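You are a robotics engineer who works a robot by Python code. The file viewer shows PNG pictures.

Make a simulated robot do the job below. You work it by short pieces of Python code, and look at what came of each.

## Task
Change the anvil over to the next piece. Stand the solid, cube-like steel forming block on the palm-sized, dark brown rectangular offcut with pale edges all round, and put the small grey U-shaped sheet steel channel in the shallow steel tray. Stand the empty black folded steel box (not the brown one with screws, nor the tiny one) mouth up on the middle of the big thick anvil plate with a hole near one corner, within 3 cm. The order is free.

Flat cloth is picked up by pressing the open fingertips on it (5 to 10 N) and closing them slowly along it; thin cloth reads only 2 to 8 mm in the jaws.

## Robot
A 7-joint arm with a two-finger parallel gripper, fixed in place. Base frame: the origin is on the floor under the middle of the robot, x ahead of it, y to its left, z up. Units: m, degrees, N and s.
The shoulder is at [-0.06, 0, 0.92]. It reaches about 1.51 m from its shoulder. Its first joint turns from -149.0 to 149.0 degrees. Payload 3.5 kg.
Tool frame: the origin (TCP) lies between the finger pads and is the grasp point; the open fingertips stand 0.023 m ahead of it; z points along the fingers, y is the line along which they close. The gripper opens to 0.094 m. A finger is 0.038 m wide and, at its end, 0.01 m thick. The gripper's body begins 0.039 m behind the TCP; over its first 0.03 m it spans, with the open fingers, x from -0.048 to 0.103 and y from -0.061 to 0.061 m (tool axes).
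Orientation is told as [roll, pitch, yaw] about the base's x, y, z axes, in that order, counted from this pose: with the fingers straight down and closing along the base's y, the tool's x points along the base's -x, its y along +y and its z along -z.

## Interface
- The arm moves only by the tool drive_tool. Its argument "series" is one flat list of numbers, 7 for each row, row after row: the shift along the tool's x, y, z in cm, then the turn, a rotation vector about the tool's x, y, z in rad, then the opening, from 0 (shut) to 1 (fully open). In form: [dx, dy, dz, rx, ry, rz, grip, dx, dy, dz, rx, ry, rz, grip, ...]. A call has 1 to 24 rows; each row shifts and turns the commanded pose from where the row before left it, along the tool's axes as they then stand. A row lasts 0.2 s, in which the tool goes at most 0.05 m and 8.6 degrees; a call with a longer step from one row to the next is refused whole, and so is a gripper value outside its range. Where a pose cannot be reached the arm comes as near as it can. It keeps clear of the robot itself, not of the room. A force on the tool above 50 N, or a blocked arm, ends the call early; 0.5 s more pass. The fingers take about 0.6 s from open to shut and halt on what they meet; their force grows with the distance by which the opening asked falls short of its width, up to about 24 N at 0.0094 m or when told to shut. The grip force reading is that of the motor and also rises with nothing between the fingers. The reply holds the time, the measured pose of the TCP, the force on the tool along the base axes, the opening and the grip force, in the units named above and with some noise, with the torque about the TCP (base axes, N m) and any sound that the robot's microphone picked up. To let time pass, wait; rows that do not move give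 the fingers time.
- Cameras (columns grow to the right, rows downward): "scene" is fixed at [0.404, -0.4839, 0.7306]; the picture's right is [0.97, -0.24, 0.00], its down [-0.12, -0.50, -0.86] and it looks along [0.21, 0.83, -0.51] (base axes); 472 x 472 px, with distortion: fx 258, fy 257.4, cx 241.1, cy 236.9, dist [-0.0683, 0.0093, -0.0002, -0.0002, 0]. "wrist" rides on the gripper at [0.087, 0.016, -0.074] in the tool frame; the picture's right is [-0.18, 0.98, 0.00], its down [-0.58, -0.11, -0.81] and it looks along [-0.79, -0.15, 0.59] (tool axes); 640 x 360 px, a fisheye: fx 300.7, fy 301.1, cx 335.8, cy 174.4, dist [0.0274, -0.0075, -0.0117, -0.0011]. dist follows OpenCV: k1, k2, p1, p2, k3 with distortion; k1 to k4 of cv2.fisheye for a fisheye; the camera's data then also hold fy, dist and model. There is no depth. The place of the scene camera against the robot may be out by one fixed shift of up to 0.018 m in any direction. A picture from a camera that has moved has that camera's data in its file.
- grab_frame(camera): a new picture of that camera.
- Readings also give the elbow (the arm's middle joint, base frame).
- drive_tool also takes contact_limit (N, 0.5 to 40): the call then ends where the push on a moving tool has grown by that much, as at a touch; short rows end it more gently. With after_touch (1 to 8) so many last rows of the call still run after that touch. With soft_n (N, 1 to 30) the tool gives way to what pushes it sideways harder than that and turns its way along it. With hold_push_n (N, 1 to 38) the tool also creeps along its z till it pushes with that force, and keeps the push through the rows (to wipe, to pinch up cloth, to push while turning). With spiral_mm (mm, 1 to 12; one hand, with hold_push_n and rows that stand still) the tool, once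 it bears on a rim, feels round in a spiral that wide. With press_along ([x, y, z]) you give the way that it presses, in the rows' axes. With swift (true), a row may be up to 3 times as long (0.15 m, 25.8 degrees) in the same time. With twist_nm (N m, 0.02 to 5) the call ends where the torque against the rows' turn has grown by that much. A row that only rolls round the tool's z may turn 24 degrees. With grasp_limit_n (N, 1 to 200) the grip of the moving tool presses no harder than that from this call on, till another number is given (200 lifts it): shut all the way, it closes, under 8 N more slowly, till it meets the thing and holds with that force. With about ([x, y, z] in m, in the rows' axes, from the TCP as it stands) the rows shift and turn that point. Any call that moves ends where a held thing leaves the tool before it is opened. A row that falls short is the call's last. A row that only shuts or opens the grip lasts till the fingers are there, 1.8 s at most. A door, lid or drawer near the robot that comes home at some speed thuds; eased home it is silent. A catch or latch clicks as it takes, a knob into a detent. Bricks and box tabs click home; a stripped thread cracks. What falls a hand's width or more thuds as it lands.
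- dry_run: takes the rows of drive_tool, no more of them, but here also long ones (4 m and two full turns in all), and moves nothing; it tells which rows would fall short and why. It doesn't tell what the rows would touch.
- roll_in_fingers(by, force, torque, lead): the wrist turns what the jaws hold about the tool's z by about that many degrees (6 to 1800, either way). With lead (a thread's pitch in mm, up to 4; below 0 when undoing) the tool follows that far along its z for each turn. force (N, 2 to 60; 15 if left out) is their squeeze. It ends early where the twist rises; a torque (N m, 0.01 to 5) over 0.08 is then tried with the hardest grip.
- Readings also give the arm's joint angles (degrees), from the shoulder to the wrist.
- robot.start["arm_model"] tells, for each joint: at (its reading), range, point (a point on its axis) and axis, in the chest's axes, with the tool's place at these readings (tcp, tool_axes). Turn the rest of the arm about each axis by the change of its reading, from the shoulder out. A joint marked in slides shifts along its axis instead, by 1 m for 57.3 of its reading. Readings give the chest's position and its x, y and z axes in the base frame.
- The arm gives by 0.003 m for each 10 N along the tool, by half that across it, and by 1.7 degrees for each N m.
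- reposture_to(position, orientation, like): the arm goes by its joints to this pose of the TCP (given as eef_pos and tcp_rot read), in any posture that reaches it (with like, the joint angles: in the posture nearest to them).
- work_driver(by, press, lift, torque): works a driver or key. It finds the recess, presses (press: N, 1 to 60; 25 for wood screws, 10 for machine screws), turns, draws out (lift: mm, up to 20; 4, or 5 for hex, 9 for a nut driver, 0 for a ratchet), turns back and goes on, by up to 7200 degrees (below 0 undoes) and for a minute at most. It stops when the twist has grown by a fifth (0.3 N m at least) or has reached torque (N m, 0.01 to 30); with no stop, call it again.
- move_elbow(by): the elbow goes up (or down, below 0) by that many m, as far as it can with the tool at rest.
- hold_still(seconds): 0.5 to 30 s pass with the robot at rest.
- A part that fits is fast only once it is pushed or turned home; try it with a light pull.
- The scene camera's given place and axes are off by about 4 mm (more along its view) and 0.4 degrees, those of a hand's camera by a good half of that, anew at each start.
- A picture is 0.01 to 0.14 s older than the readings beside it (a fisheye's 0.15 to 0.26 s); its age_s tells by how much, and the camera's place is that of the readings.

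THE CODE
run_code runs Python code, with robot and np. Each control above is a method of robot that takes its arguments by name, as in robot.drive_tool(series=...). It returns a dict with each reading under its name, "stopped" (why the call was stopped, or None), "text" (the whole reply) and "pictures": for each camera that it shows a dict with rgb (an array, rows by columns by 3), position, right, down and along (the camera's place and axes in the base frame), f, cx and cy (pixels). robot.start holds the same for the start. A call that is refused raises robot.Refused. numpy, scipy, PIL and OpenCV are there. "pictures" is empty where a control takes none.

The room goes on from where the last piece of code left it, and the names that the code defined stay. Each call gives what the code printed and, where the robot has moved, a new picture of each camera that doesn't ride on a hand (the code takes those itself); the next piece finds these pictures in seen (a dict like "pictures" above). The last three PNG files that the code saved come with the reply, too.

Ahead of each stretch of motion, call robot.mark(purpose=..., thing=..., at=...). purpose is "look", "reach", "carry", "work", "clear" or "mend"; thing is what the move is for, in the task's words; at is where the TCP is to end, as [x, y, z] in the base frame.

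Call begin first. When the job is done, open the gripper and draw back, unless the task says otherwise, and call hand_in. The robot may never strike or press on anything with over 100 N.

Request:
begin()

```text
The code runs in /workdir/runs/start0.
time_s: 0.0
eef_pos: [0.5982, 0.5199, 0.2826]
tcp_rot: [-0.1, 0.0, -0.1]
wrist_force: [0.5, 0.4, 0.3]
torque: [0.01, 0.01, -0.01]
grip_width: 0.0939
gripper_force: 0.0
joint angles: [-38.4, 61.1, 11.3, 12.6, 0.0, -61.1, 38.4]
elbow: [0.5286, 0.466, 0.5039]
chest position: [-0.0592, 0.0013, 0.92]
chest axes: [[1.0, 0.0, 0.0003], [0.0, 1.0, -0.0011], [-0.0003, 0.0011, 1.0]]
at 0 s; pictures: scene
```

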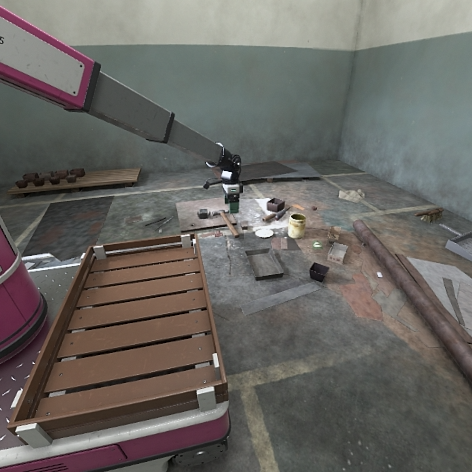

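```python
from PIL import Image
import cv2, json
print({k:(v if k not in('pictures',) else None) for k,v in robot.start.items()})
s=robot.grab_frame(camera='scene'); w=robot.grab_frame(camera='wrist')
print(s['text']); 
S0=s['pictures']['scene']; W0=w['pictures']['wrist']
for P in (S0,W0): print({k:v for k,v in P.items() if k!='rgb'})
Image.fromarray(S0['rgb']).crop((160,160,380,320)).resize((1320,960),Image.LANCZOS).save('s.png')
Image.fromarray(W0['rgb']).resize((1280,720),Image.LANCZOS).save('w.png')
```

```text
{'stopped': None, 'text': 'time_s: 0.0\neef_pos: [0.5982, 0.5199, 0.2826]\ntcp_rot: [-0.1, 0.0, -0.1]\nwrist_force: [0.5, 0.4, 0.3]\ntorque: [0.01, 0.01, -0.01]\ngrip_width: 0.0939\ngripper_force: 0.0\njoint angles: [-38.4, 61.1, 11.3, 12.6, 0.0, -61.1, 38.4]\nelbow: [0.5286, 0.466, 0.5039]\nchest position: [-0.0592, 0.0013, 0.92]\nchest axes: [[1.0, 0.0, 0.0003], [0.0, 1.0, -0.0011], [-0.0003, 0.0011, 1.0]]', 'time_s': 0.0, 'eef_pos': [0.5982, 0.5199, 0.2826], 'tcp_rot': [-0.1, 0.0, -0.1], 'wrist_force': [0.5, 0.4, 0.3], 'torque': [0.01, 0.01, -0.01], 'grip_width': 0.0939, 'gripper_force': 0.0, 'joint angles': [-38.4, 61.1, 11.3, 12.6, 0.0, -61.1, 38.4], 'elbow': [0.5286, 0.466, 0.5039], 'chest position': [-0.0592, 0.0013, 0.92], 'chest axes': [[1.0, 0.0, 0.0003], [0.0, 1.0, -0.0011], [-0.0003, 0.0011, 1.0]], 'pictures': None, 'arm_model': {'at': [-38.37, 61.06, 11.35, 12.62, -0.01, -61.05, 38.37], 'range': [[-147.0, 147.0], [38.0, 138.0], [0.0, 23.0], [0.0, 23.0], [-164.0, 164.0], [-115.0, 115.0], [-172.0, 172.0]], 'point': [[0.0002, -0.0008, -0.1291], [0.0003, -0.001, 0.0009], [0.4242, 0.3351, -0.298], [0.589, 0.4657, -0.4142], [0.589, 0.4657, -0.4142], [0.6576, 0.5201, -0.4625], [0.6576, 0.5202, -0.5275]], 'axis': [[-0.0003, 0.0011, -1.0], [0.6208, -0.784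, -0.001], [0.6859, 0.5437, -0.4836], [0.6859, 0.5437, -0.4836], [0.6859, 0.5437, -0.4836], [0.6208, -0.784, -0.0009], [-0.0002, 0.001, -1.0]], 'slides': [False, False, True, True, False, False, False], 'tcp': [0.6576, 0.5203, -0.6345], 'tool_axes': [[-1.0, 0.0, 0.0002], [0.0, 1.0, 0.001], [-0.0002, 0.001, -1.0]]}}
taken
{'position': array([ 0.404 , -0.4839,  0.7306]), 'right': array([ 0.9707, -0.2401,  0.    ]), 'down': array([-0.123, -0.497, -0.859]), 'along': array([ 0.2063,  0.8338, -0.512 ]), 'f': 258.0, 'cx': 241.1, 'cy': 236.9, 'fy': 257.4, 'dist': array([-0.0683,  0.0093, -0.0002, -0.0002,  0.    ]), 'model': 'radial', 'age_s': 0.126}
{'position': array([0.5096, 0.5383, 0.3552]), 'right': array([1.831e-01, 9.831e-01, 2.000e-04]), 'down': array([ 0.5808, -0.1083,  0.8068]), 'along': array([ 0.7932, -0.1477, -0.5908]), 'f': 300.7, 'cx': 335.8, 'cy': 174.4, 'fy': 301.1, 'dist': array([ 0.0274, -0.0075, -0.0117, -0.0011]), 'model': 'fisheye', 'age_s': 0.168}
at 0 s; pictures: s.png, w.png
```

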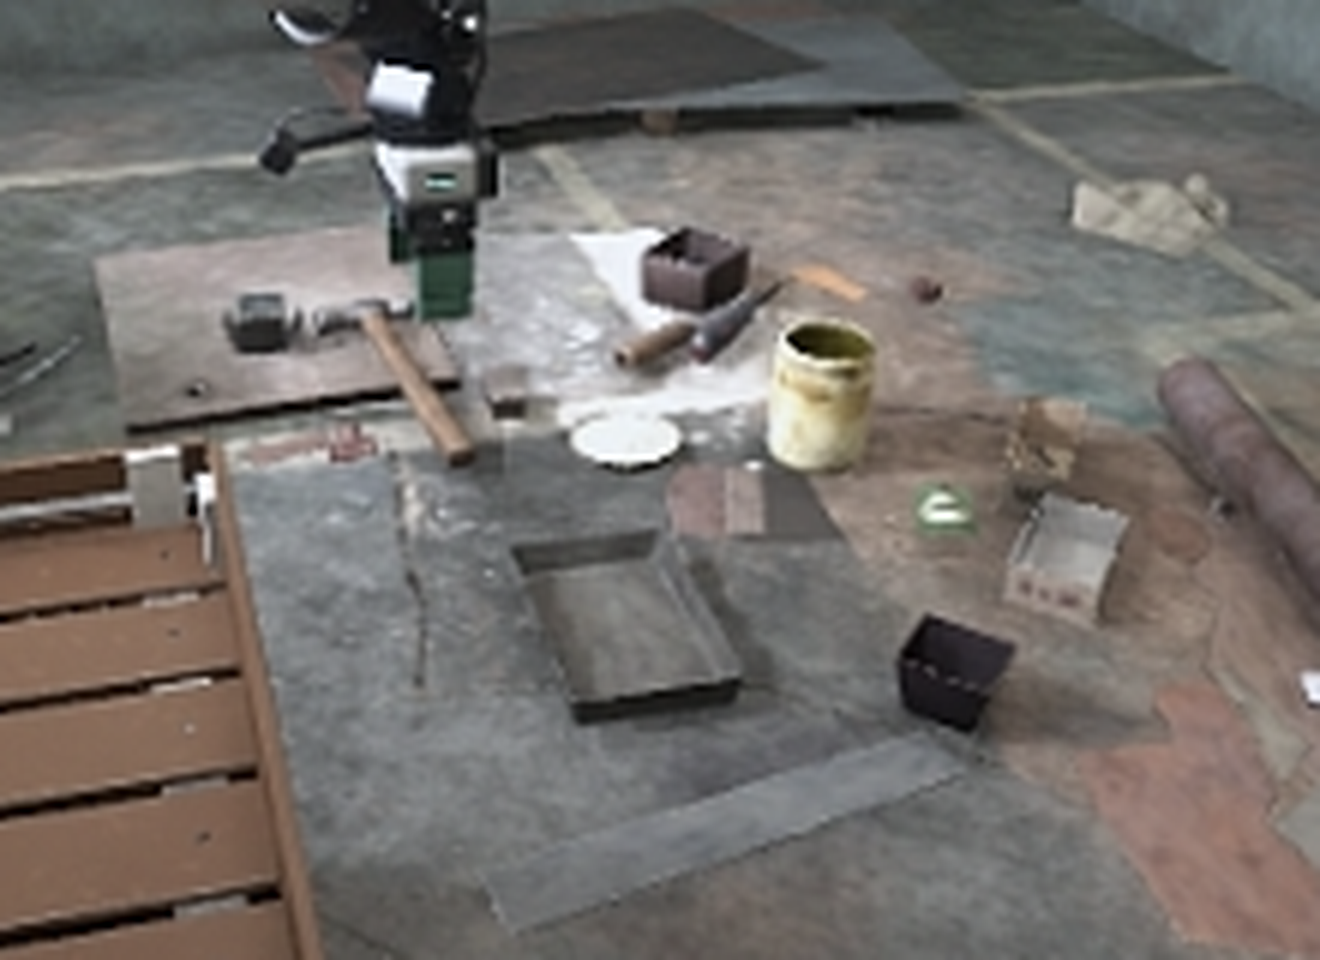

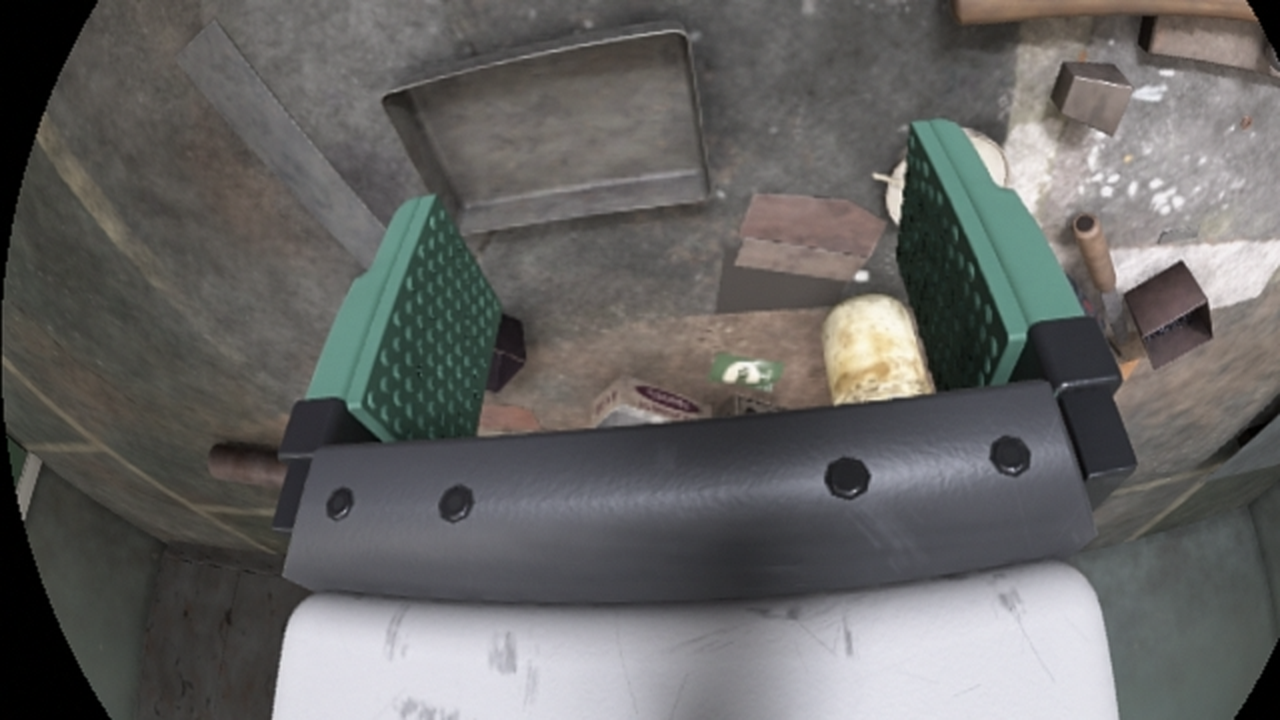

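```python
from scipy.spatial.transform import Rotation as Rot
def camR(P): return np.array([P['right'],P['down'],P['along']],float)
def proj(P,X):
    X=np.asarray(X,float); c=(X-P['position'])@camR(P).T
    d=P['dist']
    if P['model']=='fisheye':
        r=np.hypot(c[...,0],c[...,1]); th=np.arctan2(r,c[...,2]); t2=th*th
        td=th*(1+d[0]*t2+d[1]*t2**2+d[2]*t2**3+d[3]*t2**4); td=np.where(th>1.35,10,td)
        s=td/np.maximum(r,1e-9); x=c[...,0]*s; y=c[...,1]*s
    else:
        a=c[...,0]/c[...,2]; b=c[...,1]/c[...,2]; r2=a*a+b*b
        k=1+d[0]*r2+d[1]*r2**2+d[4]*r2**3
        x=a*k+2*d[2]*a*b+d[3]*(r2+2*a*a); y=b*k+d[2]*(r2+2*b*b)+2*d[3]*a*b
    return np.stack([P['f']*x+P['cx'],P['fy']*y+P['cy']],-1)
def ray(P,u,v):
    K=np.array([[P['f'],0,P['cx']],[0,P['fy'],P['cy']],[0,0,1]],float); p=np.array([[[u,v]]],float)
    q=cv2.fisheye.undistortPoints(p,K,np.array(P['dist'],float)) if P['model']=='fisheye' else cv2.undistortPoints(p,K,np.array(P['dist'],float))
    r=np.array([q[0,0,0],q[0,0,1],1])@camR(P); return r/np.linalg.norm(r)
def onz(P,u,v,z=0):
    r=ray(P,u,v); return P['position']+r*(z-P['position'][2])/r[2]
def tri(obs):
    A=np.zeros((3,3));b=np.zeros(3)
    for P,u,v in obs:
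        r=ray(P,u,v);M=np.eye(3)-np.outer(r,r);A+=M;b+=M@P['position']
    X=np.linalg.solve(A,b); return X,[np.round(proj(P,X)-[u,v],1) for P,u,v in obs]
def avg(cam,n=6):
    L=[robot.grab_frame(camera=cam)['pictures'][cam] for i in range(n)]
    P=dict(L[-1]); P['rgb']=np.mean([l['rgb'].astype(float) for l in L],0).round().astype(np.uint8)
    for k in('position','right','down','along'): P[k]=np.mean([l[k] for l in L],0)
    return P
def crop(P,box,sc,name,gamma=1,step=10,pts=None):
    x0,y0,x1,y1=box
    im=(255*(P['rgb']/255.)**gamma).astype(np.uint8)[y0:y1,x0:x1]
    im=cv2.resize(im,None,fx=sc,fy=sc,interpolation=cv2.INTER_CUBIC)
    for u in range((x0//step+1)*step,x1,step):
        X=int((u-x0+.5)*sc); cv2.line(im,(X,0),(X,8),(255,255,0),1); cv2.putText(im,str(u),(X-12,20),0,.4,(255,255,0),1)
    for v in range((y0//step+1)*step,y1,step):
        Y=int((v-y0+.5)*sc); cv2.line(im,(0,Y),(8,Y),(255,255,0),1); cv2.putText(im,str(v),(10,Y+4),0,.4,(255,255,0),1)
    if pts is not None:
        for seg in pts:
            seg=np.array(seg,float)
            L=np.concatenate([np.linspace(seg[i],seg[i+1],10) for i in range(len(seg)-1)])
            q=((proj(P,L)-[x0,y0]+.5)*sc).round().astype(np.int32); cv2.polylines(im,[q],False,(255,0,0),1,cv2.LINE_AA)
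    Image.fromarray(im).save(name)
def ortho(P,xr,yr,z,res,name,gamma=1,step=0.05):
    xs=np.arange(xr[0],xr[1],res); ys=np.arange(yr[1],yr[0],-res)
    X,Y=np.meshgrid(xs,ys); q=proj(P,np.stack([X,Y,0*X+z],-1)).astype(np.float32)
    im=cv2.remap((255*(P['rgb']/255.)**gamma).astype(np.uint8),q[...,0],q[...,1],cv2.INTER_CUBIC)
    for x in np.arange(np.ceil(xr[0]/step)*step,xr[1],step):
        u=int(round((x-xr[0])/res)); cv2.putText(im,'%.2f'%x,(u-14,12),0,.4,(255,255,0),1)
        for y in np.arange(np.ceil(yr[0]/step)*step,yr[1],step):
            v=int(round((yr[1]-y)/res)); cv2.drawMarker(im,(u,v),(255,255,0),0,5,1)
    for y in np.arange(np.ceil(yr[0]/step)*step,yr[1],step):
        v=int(round((yr[1]-y)/res)); cv2.putText(im,'%.2f'%y,(2,v+4),0,.4,(255,255,0),1)
    Image.fromarray(im).save(name)
np.set_printoptions(precision=4,suppress=True)
S0=avg('scene',10); W0=avg('wrist',8)
ortho(S0,(0.25,1.25),(0.2,1.4),0,0.001,'os.png',step=.1)
ortho(W0,(0.25,1.25),(0.2,1.4),0,0.001,'ow.png',step=.1)
crop(S0,(170,185,270,245),13,'s.png')
```

```text
at 0 s; pictures: os.png, ow.png, s.png
```

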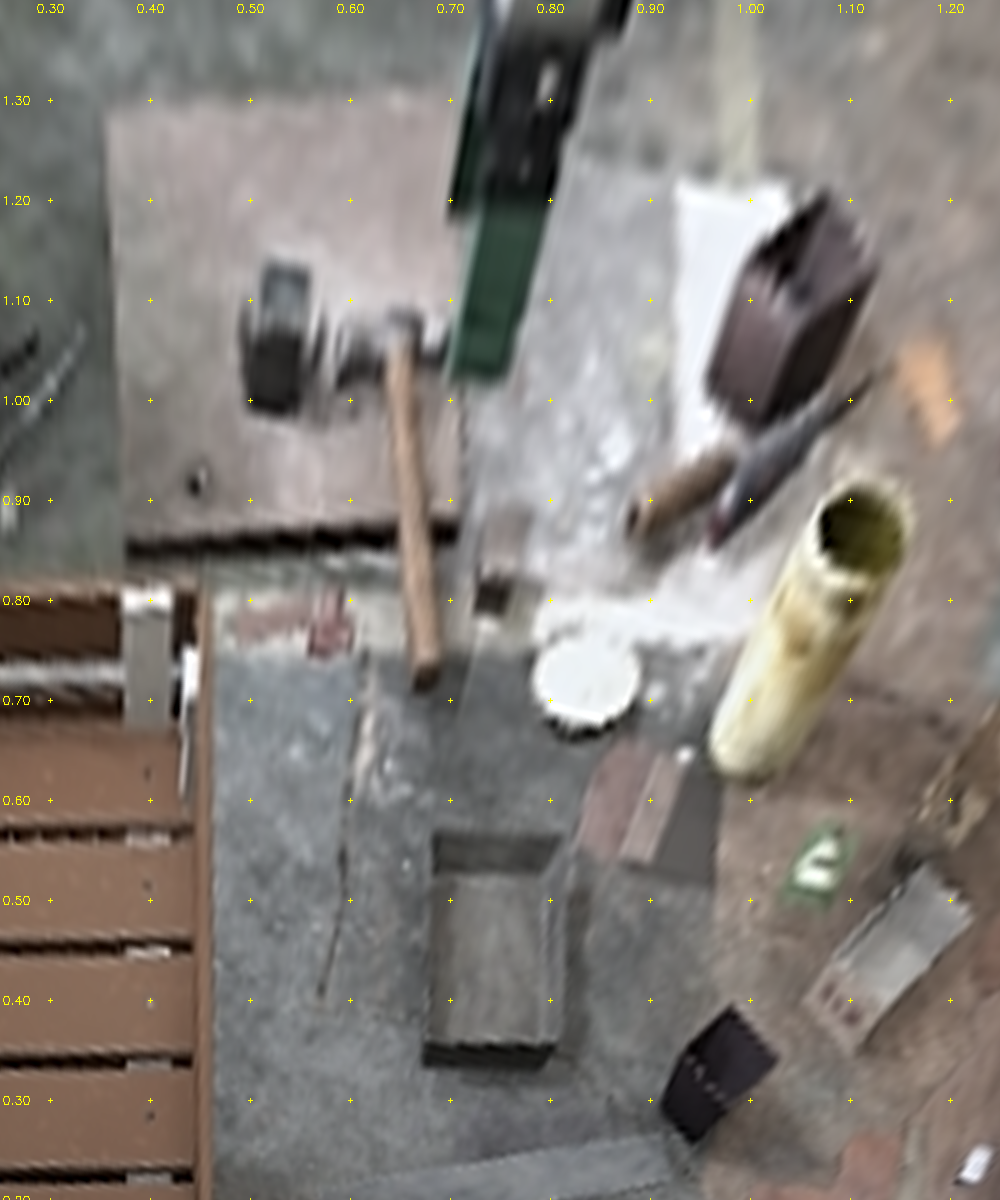

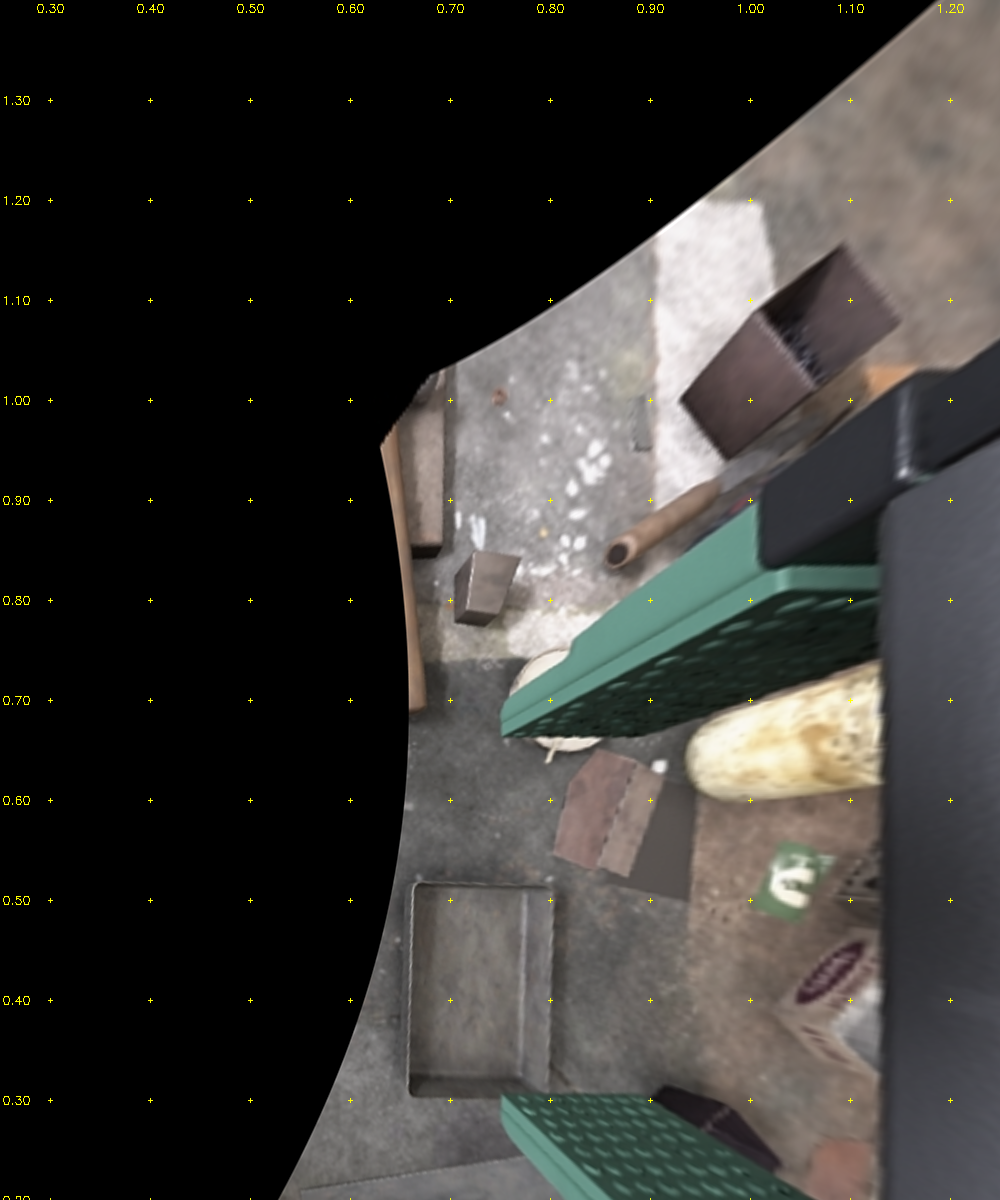

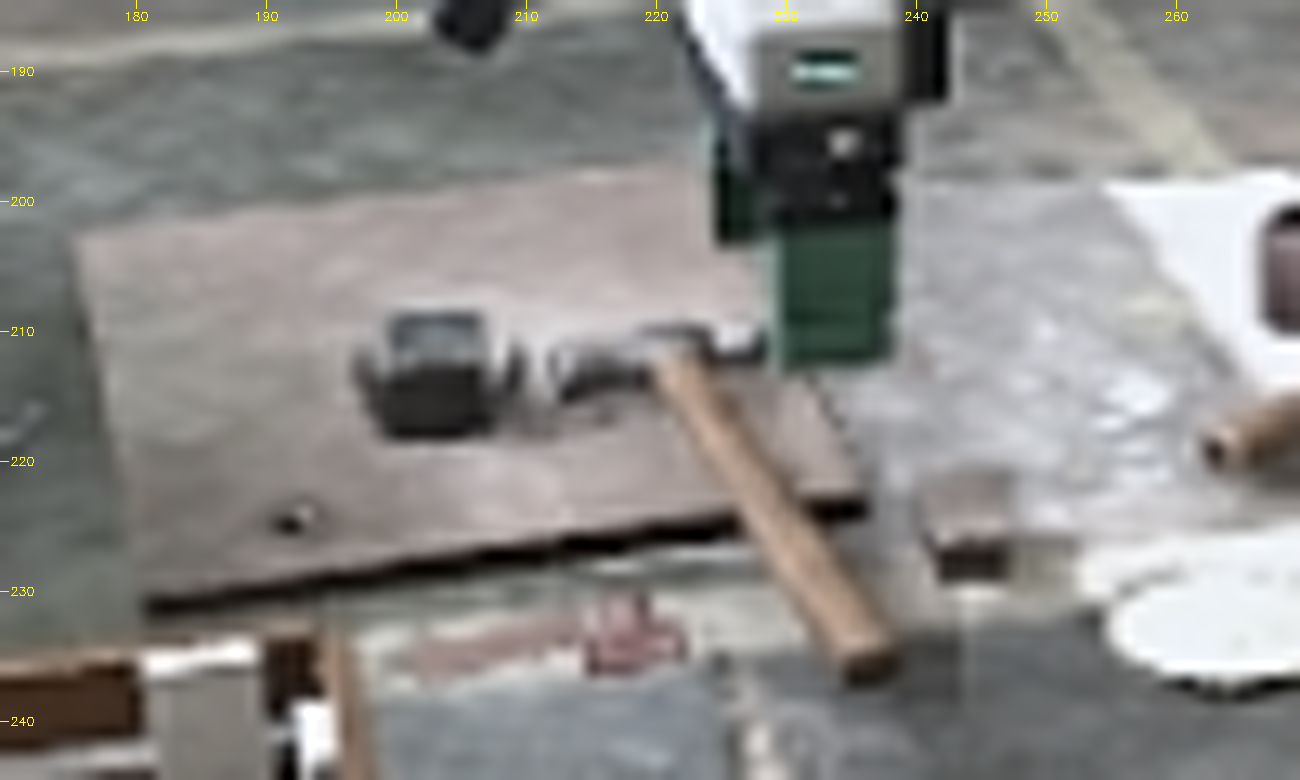

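```python
crop(S0,(0,150,240,330),6,'a.png',step=20)
crop(S0,(232,150,472,390),5,'b.png',step=20)
crop(W0,(340,0,640,220),5,'c.png',step=20)
```

```text
at 0 s; pictures: a.png, b.png, c.png
```

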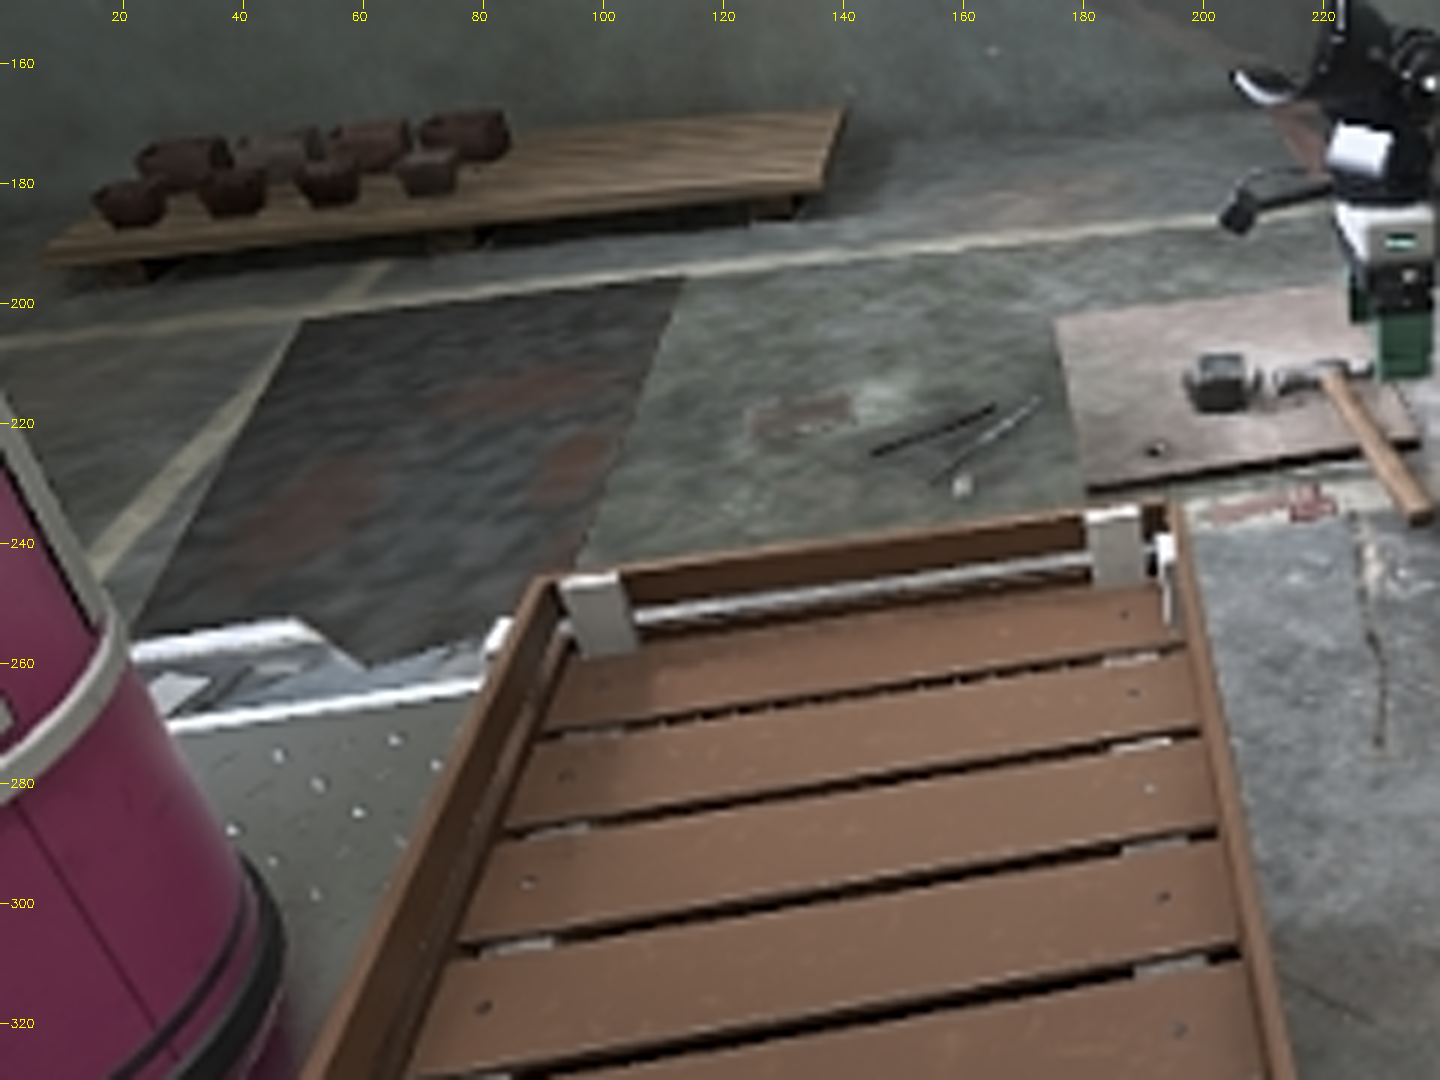

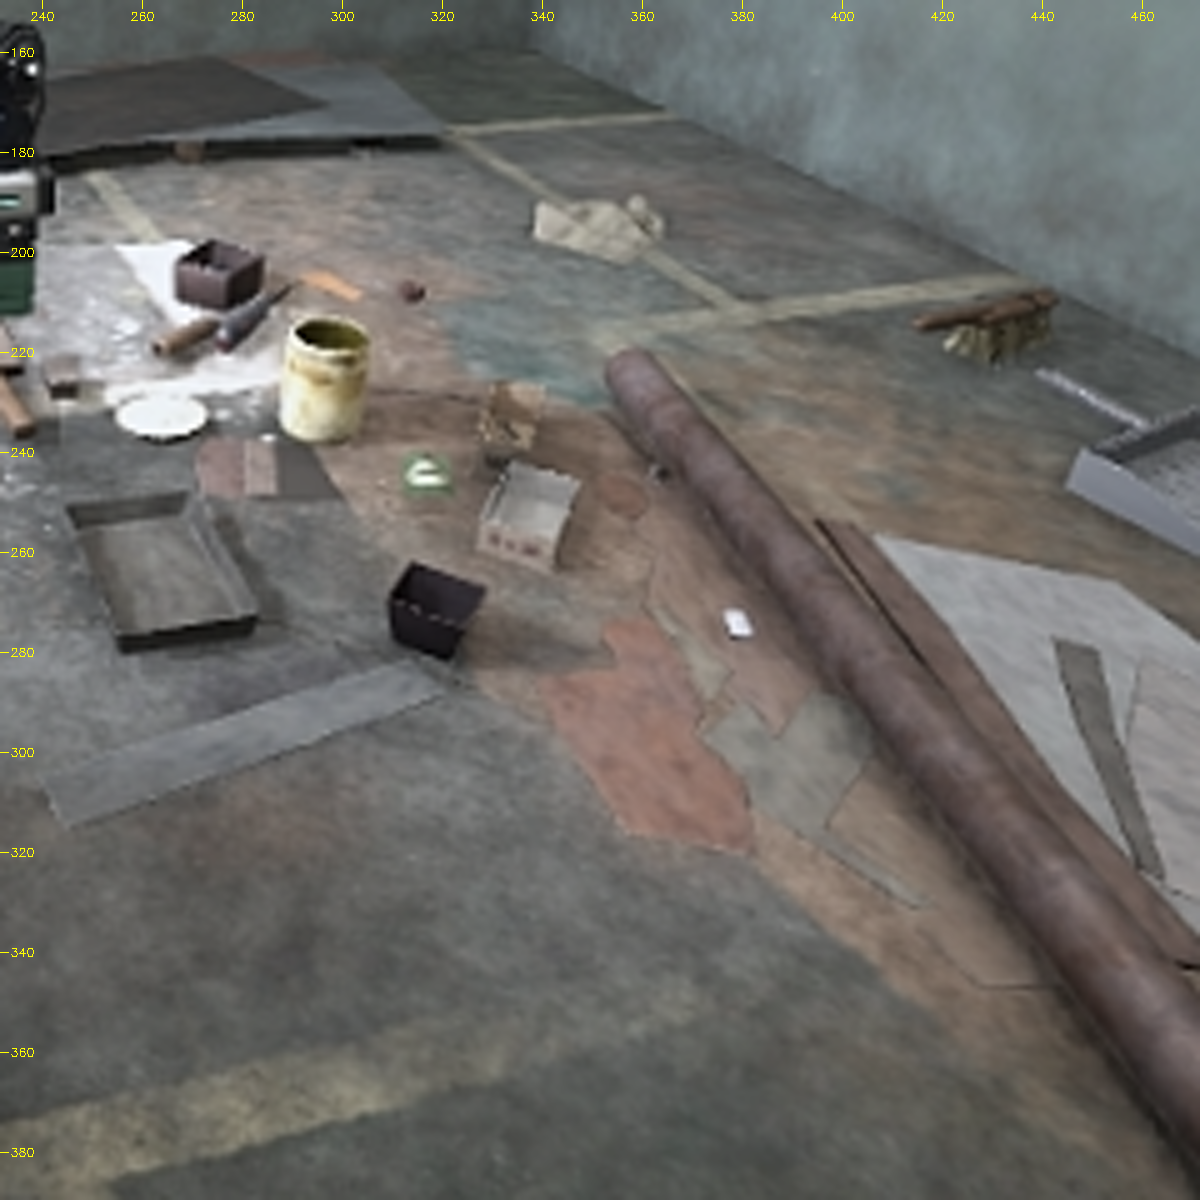

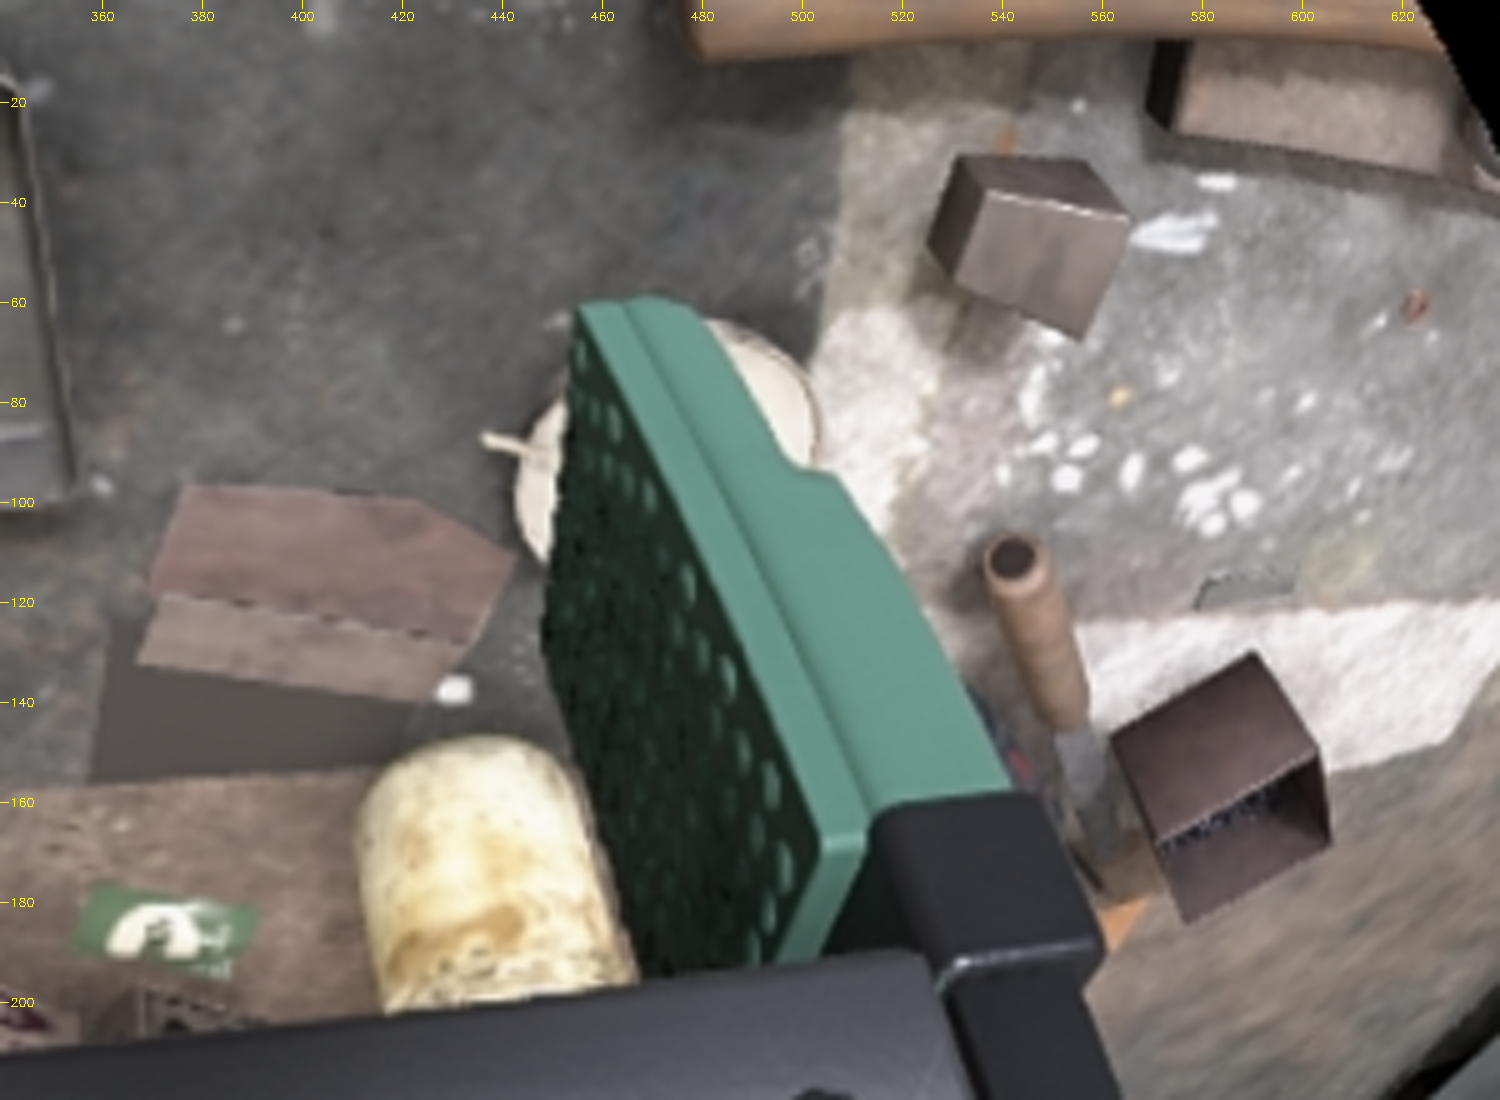

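```python
# shared floor features: scene px / wrist px
pairs=[((285.3,237.0),(430.4,137.4)),((316.6,244.0),(370.5,184.0)),((300.8,249.5),(357.5,155.5)),((271.8,248.4),(376,96.6))]
for s_,w_ in pairs: print(onz(S0,*s_),onz(W0,*w_),onz(W0,*w_)-onz(S0,*s_))
print('offcut',onz(S0,133.5,219))
for p in [(175.3,202.8),(180.6,230.2),(236,222.4)]: print(onz(S0,*p,0.015))
print('plate corner bottom',onz(W0,573.5,26.5),onz(W0,568.5,21.5))
print('block',onz(S0,203,218,0.015))
R0=np.diag([-1.,1,-1])
def RM(rpy): return Rot.from_euler('xyz',rpy,degrees=True).as_matrix()@R0
def RPY(R): return Rot.from_matrix(R@R0).as_euler('xyz',degrees=True)
SH=np.array([-0.0592,0.0005,0.921])
def ext(p,rpy): return np.linalg.norm(np.array(p)-0.172*RM(rpy)[:,2]-SH)
print(ext(robot.start['eef_pos'],[0,0,0]), ext(robot.start['eef_pos'],[0,0,0])+(46-23.97)/57.3)
for pit in(0,-10,-15,-20,-25): print(pit,RM([0,pit,90])[:,2],ext([.505,1.0,.045],[0,pit,90]),ext([.52,1.05,.06],[0,pit,90]),ext([.52,1.05,.06],[0,pit,61]))
crop(S0,(110,200,180,240),16,'a.png')
crop(S0,(295,250,345,295),20,'b.png',gamma=.6,step=5)
crop(W0,(220,140,290,215),12,'c.png',gamma=.6)
```

```text
[0.9358 0.646  0.    ] [0.9086 0.6339 0.    ] [-0.0272 -0.0121  0.    ]
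[1.0703 0.5377 0.    ] [1.0334 0.5149 0.    ] [-0.0369 -0.0228  0.    ]
[0.9653 0.5095 0.    ] [0.9358 0.4997 0.    ] [-0.0294 -0.0098  0.    ]
[0.824  0.5554 0.    ] [ 0.8028  0.5454 -0.    ] [-0.0213 -0.01   -0.    ]
offcut [0.0889 1.0856 0.    ]
[0.3568 1.2468 0.015 ]
[0.3763 0.8364 0.015 ]
[0.7035 0.8537 0.015 ]
plate corner bottom [0.693  0.8552 0.    ] [ 0.6853  0.8428 -0.    ]
block [0.5184 0.9604 0.015 ]
0.9588952393249223 1.343362953112008
0 [ 0.  0. -1.] 1.3464538202255583 1.3826221067233087 1.3826221067233087
-10 [ 0.      0.1736 -0.9848] 1.3258246025947114 1.3614153430144291 1.358137833701133
-15 [ 0.      0.2588 -0.9659] 1.31689661825188 1.3521446641728563 1.3472230741074551
-20 [ 0.      0.342  -0.9397] 1.309013007972997 1.3438850853032662 1.3373373653385612
-25 [ 0.      0.4226 -0.9063] 1.3022532336398505 1.3367187432682375 1.328579694056989
at 0 s; pictures: a.png, b.png, c.png
```

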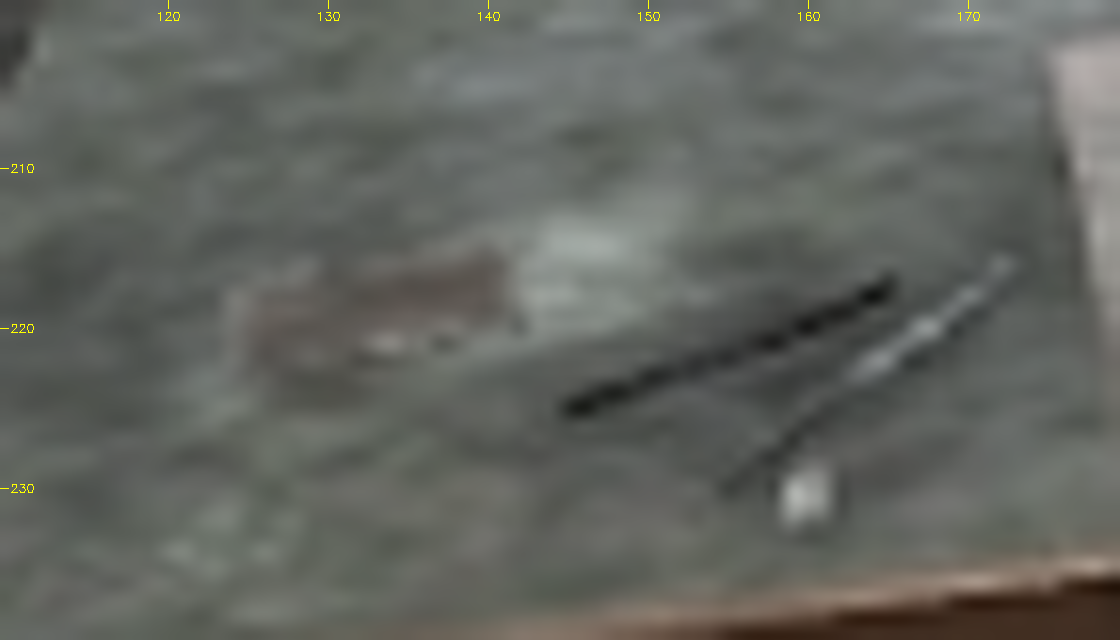

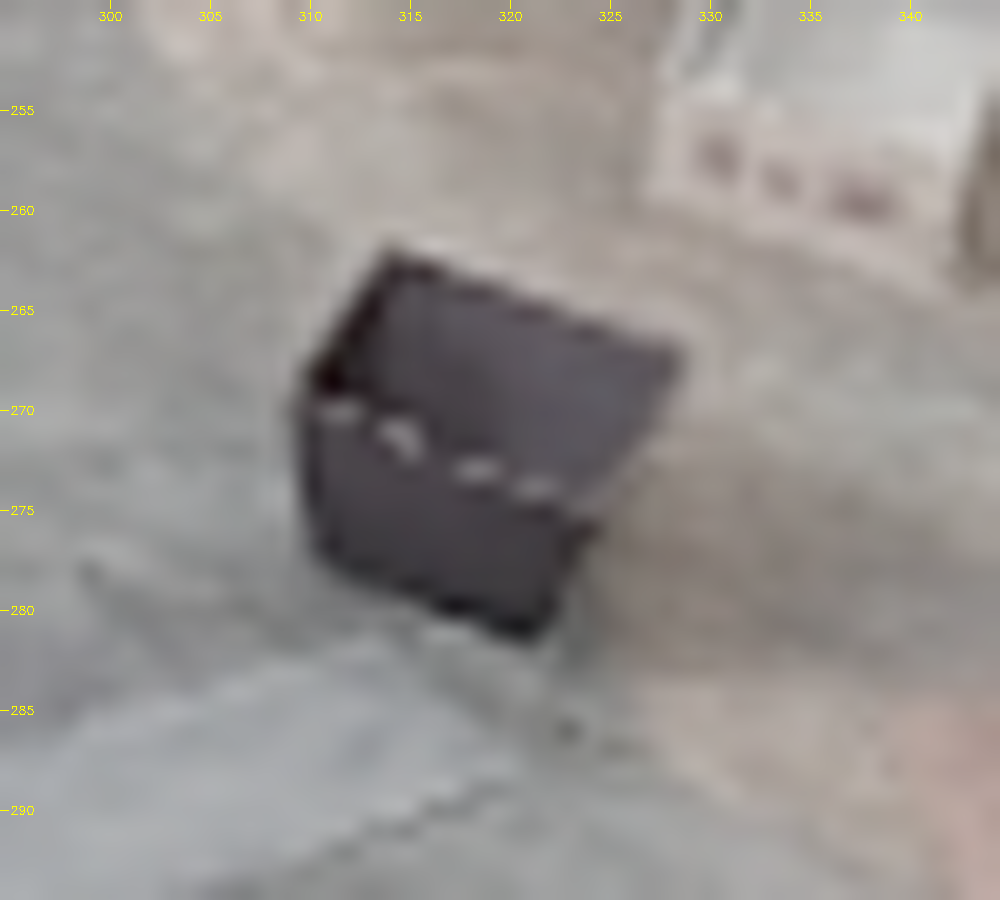

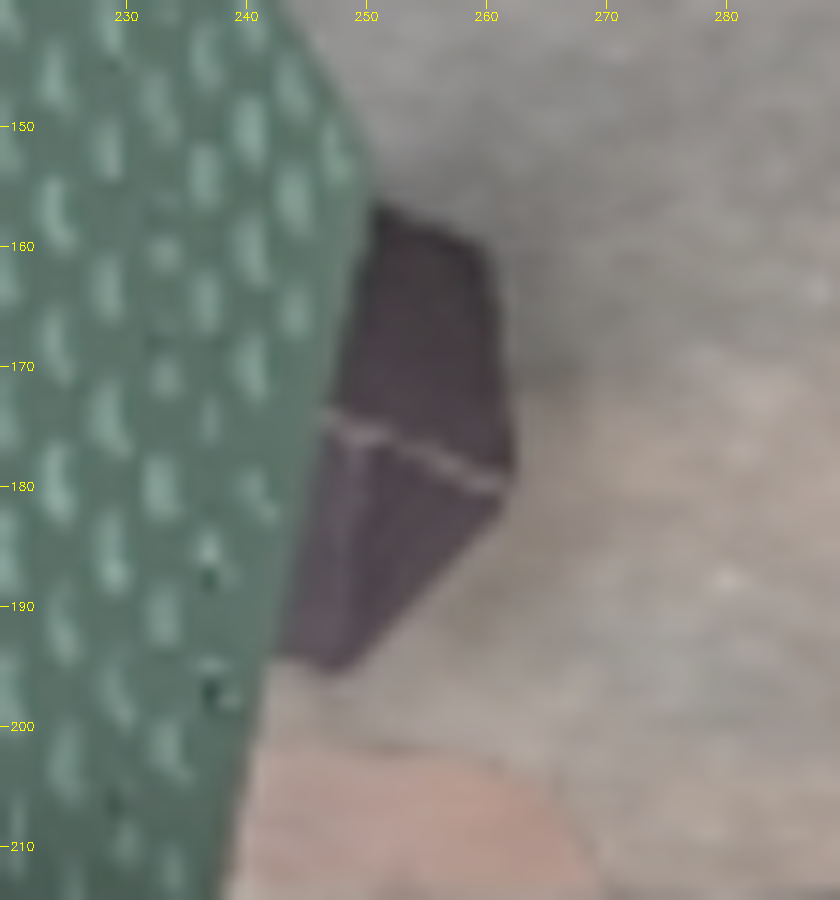

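```python
st=robot.start
Rt=RM(st['tcp_rot']); CAMp=Rt.T@(W0['position']-np.array(st['eef_pos'])); CAMR=camR(W0)@Rt
print(CAMp,CAMR)
def simcam(p,rpy):
    R=RM(rpy); P=dict(W0); P['position']=np.array(p)+R@CAMp; A=CAMR@R.T; P['right'],P['down'],P['along']=A; return P
pts={'blk':[.5,.975,.04],'off':[.07,1.075,0],'c1':[.36,.825,.015],'c2':[.685,.842,.015],'c3':[.34,1.235,.015],'c4':[.665,1.25,.015]}
im=W0['rgb'].copy()
for col,(p,rpy) in zip([(255,0,0),(0,255,255),(255,255,0)],[([.51,.80,.2],[0,0,90]),([.5,.85,.17],[0,0,92]),([.5,.87,.17],[0,-8,92])]):
    P=simcam(p,rpy)
    for k,X in pts.items():
        u,v=proj(P,X); print(k,int(u),int(v),end='; '); cv2.circle(im,(int(u),int(v)),3,col,-1); cv2.putText(im,k,(int(u)+4,int(v)+8),0,.4,col,1)
    print()
Image.fromarray(im).resize((1280,720)).save('a.png')

cur={'p':np.array(st['eef_pos']),'R':RM(st['tcp_rot']),'g':1.0}
from scipy.spatial.transform import Slerp
from scipy.interpolate import BSpline
def path(ctrl,rpy=None,g=None,vmax=.042,wmax=7.,nmin=3,rot_span=(0,1),g_span=(0,1),start=None):
    """smooth B-spline through control polygon, eased; returns rows and poses"""
    c=start or cur
    C=np.array([c['p']]+[np.array(q,float) for q in ctrl]); k=min(2,len(C)-1)
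    t=np.r_[[0]*k,np.linspace(0,1,len(C)-k+1),[1]*k]
    D=BSpline(t,C,k)(np.linspace(0,1,600)); L=np.r_[0,np.cumsum(np.linalg.norm(np.diff(D,axis=0),axis=1))]+np.arange(600)*1e-10
    R1=c['R'] if rpy is None else (RM(rpy) if np.ndim(rpy)==1 else rpy)
    sl=Slerp([0,1],Rot.from_matrix([c['R'],R1])); g1=c['g'] if g is None else g
    for n in range(nmin,80):
        i=np.arange(n); w=np.minimum(1,np.minimum((i+.7)/2.7,(n-i-.4)/3.)); s=np.cumsum(w)/w.sum()
        Ps=np.stack([np.interp(s*L[-1],L,D[:,j]) for j in range(3)],1)
        Rs=sl(np.clip((s-rot_span[0])/(rot_span[1]-rot_span[0]),0,1)).as_matrix()
        gs=c['g']+(g1-c['g'])*np.clip((s-g_span[0])/(g_span[1]-g_span[0]),0,1)
        rows=[];p,R=c['p'],c['R']
        for q,Q,gg in zip(Ps,Rs,gs):
            rows.append(np.r_[100*R.T@(q-p),Rot.from_matrix(R.T@Q).as_rotvec(),np.clip(gg,0,1)]);p,R=q,Q
        rows=np.array(rows)
        if np.linalg.norm(rows[:,:3],axis=1).max()<=vmax*100 and np.degrees(np.linalg.norm(rows[:,3:6],axis=1).max())<=wmax: return rows,Ps
def show(r):
    print({k:r[k] for k in('time_s','eef_pos','tcp_rot','wrist_force','torque','grip_width','gripper_force','joint angles','stopped') if k in r})
    for l in r['text'].split('\n'):
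        if l.split(':')[0] not in('time_s','eef_pos','tcp_rot','wrist_force','torque','grip_width','gripper_force','joint angles','elbow','chest position','chest axes'): print('  ',l)
def run(rows,**kw):
    rows=np.array(rows,float)
    for i in range(0,len(rows),24):
        r=robot.drive_tool(series=[float(x) for x in rows[i:i+24].ravel()],**kw)
        cur.update(p=np.array(r['eef_pos']),R=RM(r['tcp_rot']),g=float(rows[i:i+24][-1,6]))
        if r['stopped']: break
    show(r); return r
def dry(rows): print(robot.dry_run(series=[float(x) for x in np.array(rows).ravel()])['text'])
rows,Ps=path([[.51,.68,.26],[.505,.82,.19]],[0,0,91]); print(len(rows)); dry(rows)
```

```text
[ 0.0886  0.0181 -0.0726] [[-0.1814  0.9834 -0.0019]
 [-0.581  -0.1087 -0.8066]
 [-0.7935 -0.1453  0.5911]]
blk 369 145; off 605 143; c1 497 5; c2 180 71; c3 462 215; c4 300 235; 
blk 352 136; off 615 144; c1 507 -29; c2 135 46; c3 457 220; c4 278 237; 
blk 346 97; off 618 112; c1 514 -75; c2 111 14; c3 455 182; c4 273 202; 
16
every row is in reach
at 0 s; pictures: scene, a.png
```

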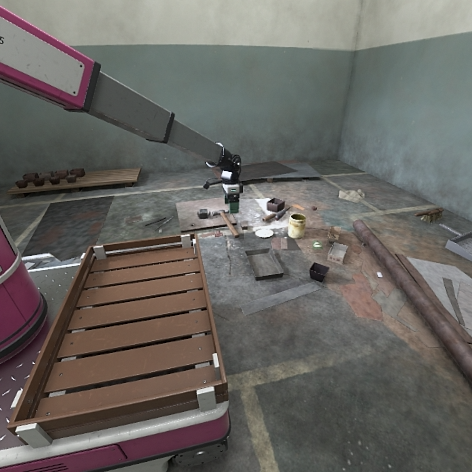

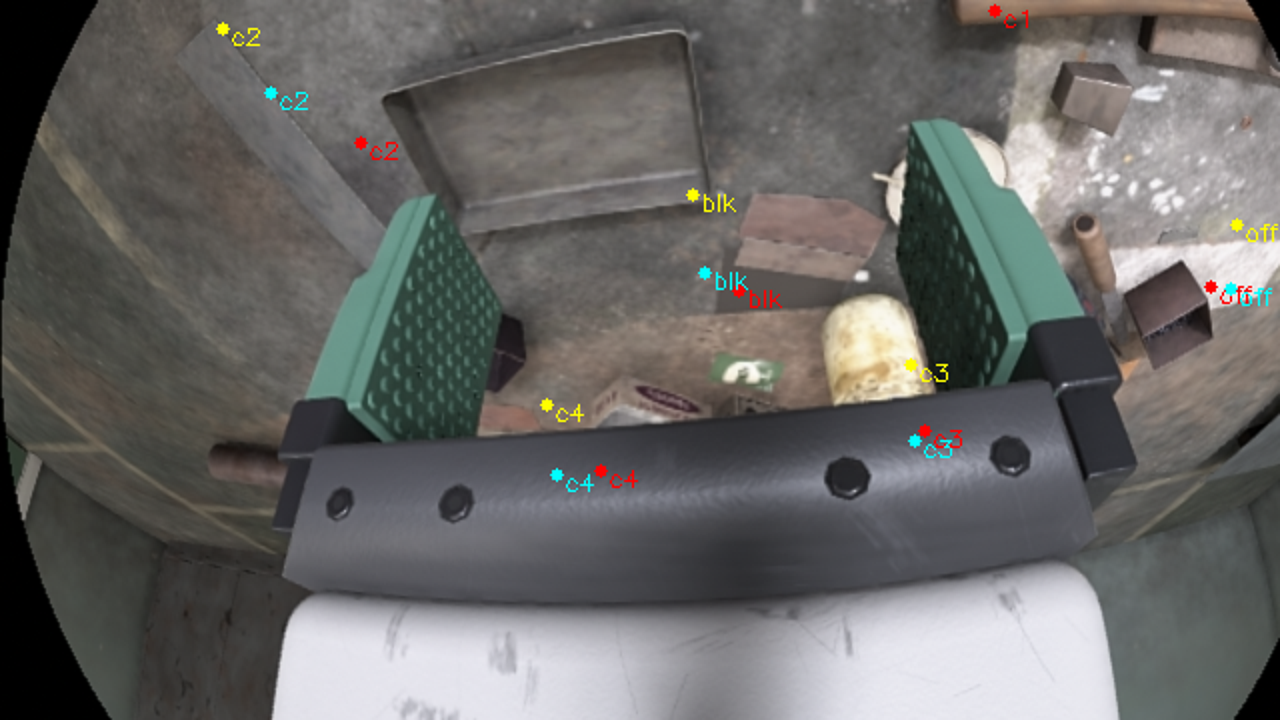

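```python
robot.mark(purpose='reach',thing='steel forming block',at=[.5,.975,.05])
rows,Ps=path([[.515,.70,.27],[.503,.86,.18]],[0,-9,92]); r=run(rows)
W1=avg('wrist',6); r1=r
Image.fromarray(W1['rgb']).rotate(180).resize((1600,900),Image.LANCZOS).save('w.png')
ortho(W1,(-0.05,.85),(0.75,1.35),0.0,0.0007,'ow.png')
```

```text
{'time_s': 4.3, 'eef_pos': [0.5021, 0.8603, 0.1828], 'tcp_rot': [0.1, -9.0, 92.1], 'wrist_force': [-0.3, 0.7, 0.3], 'torque': [0.0, -0.04, 0.0], 'grip_width': 0.0939, 'gripper_force': 0.1, 'joint angles': [-55.9, 60.6, 17.0, 18.2, 6.9, -53.5, -39.9], 'stopped': None}
   joints allow a turn about the tool's z of: [210.0, -130.0]
at 4 s; pictures: scene, w.png, ow.png
```

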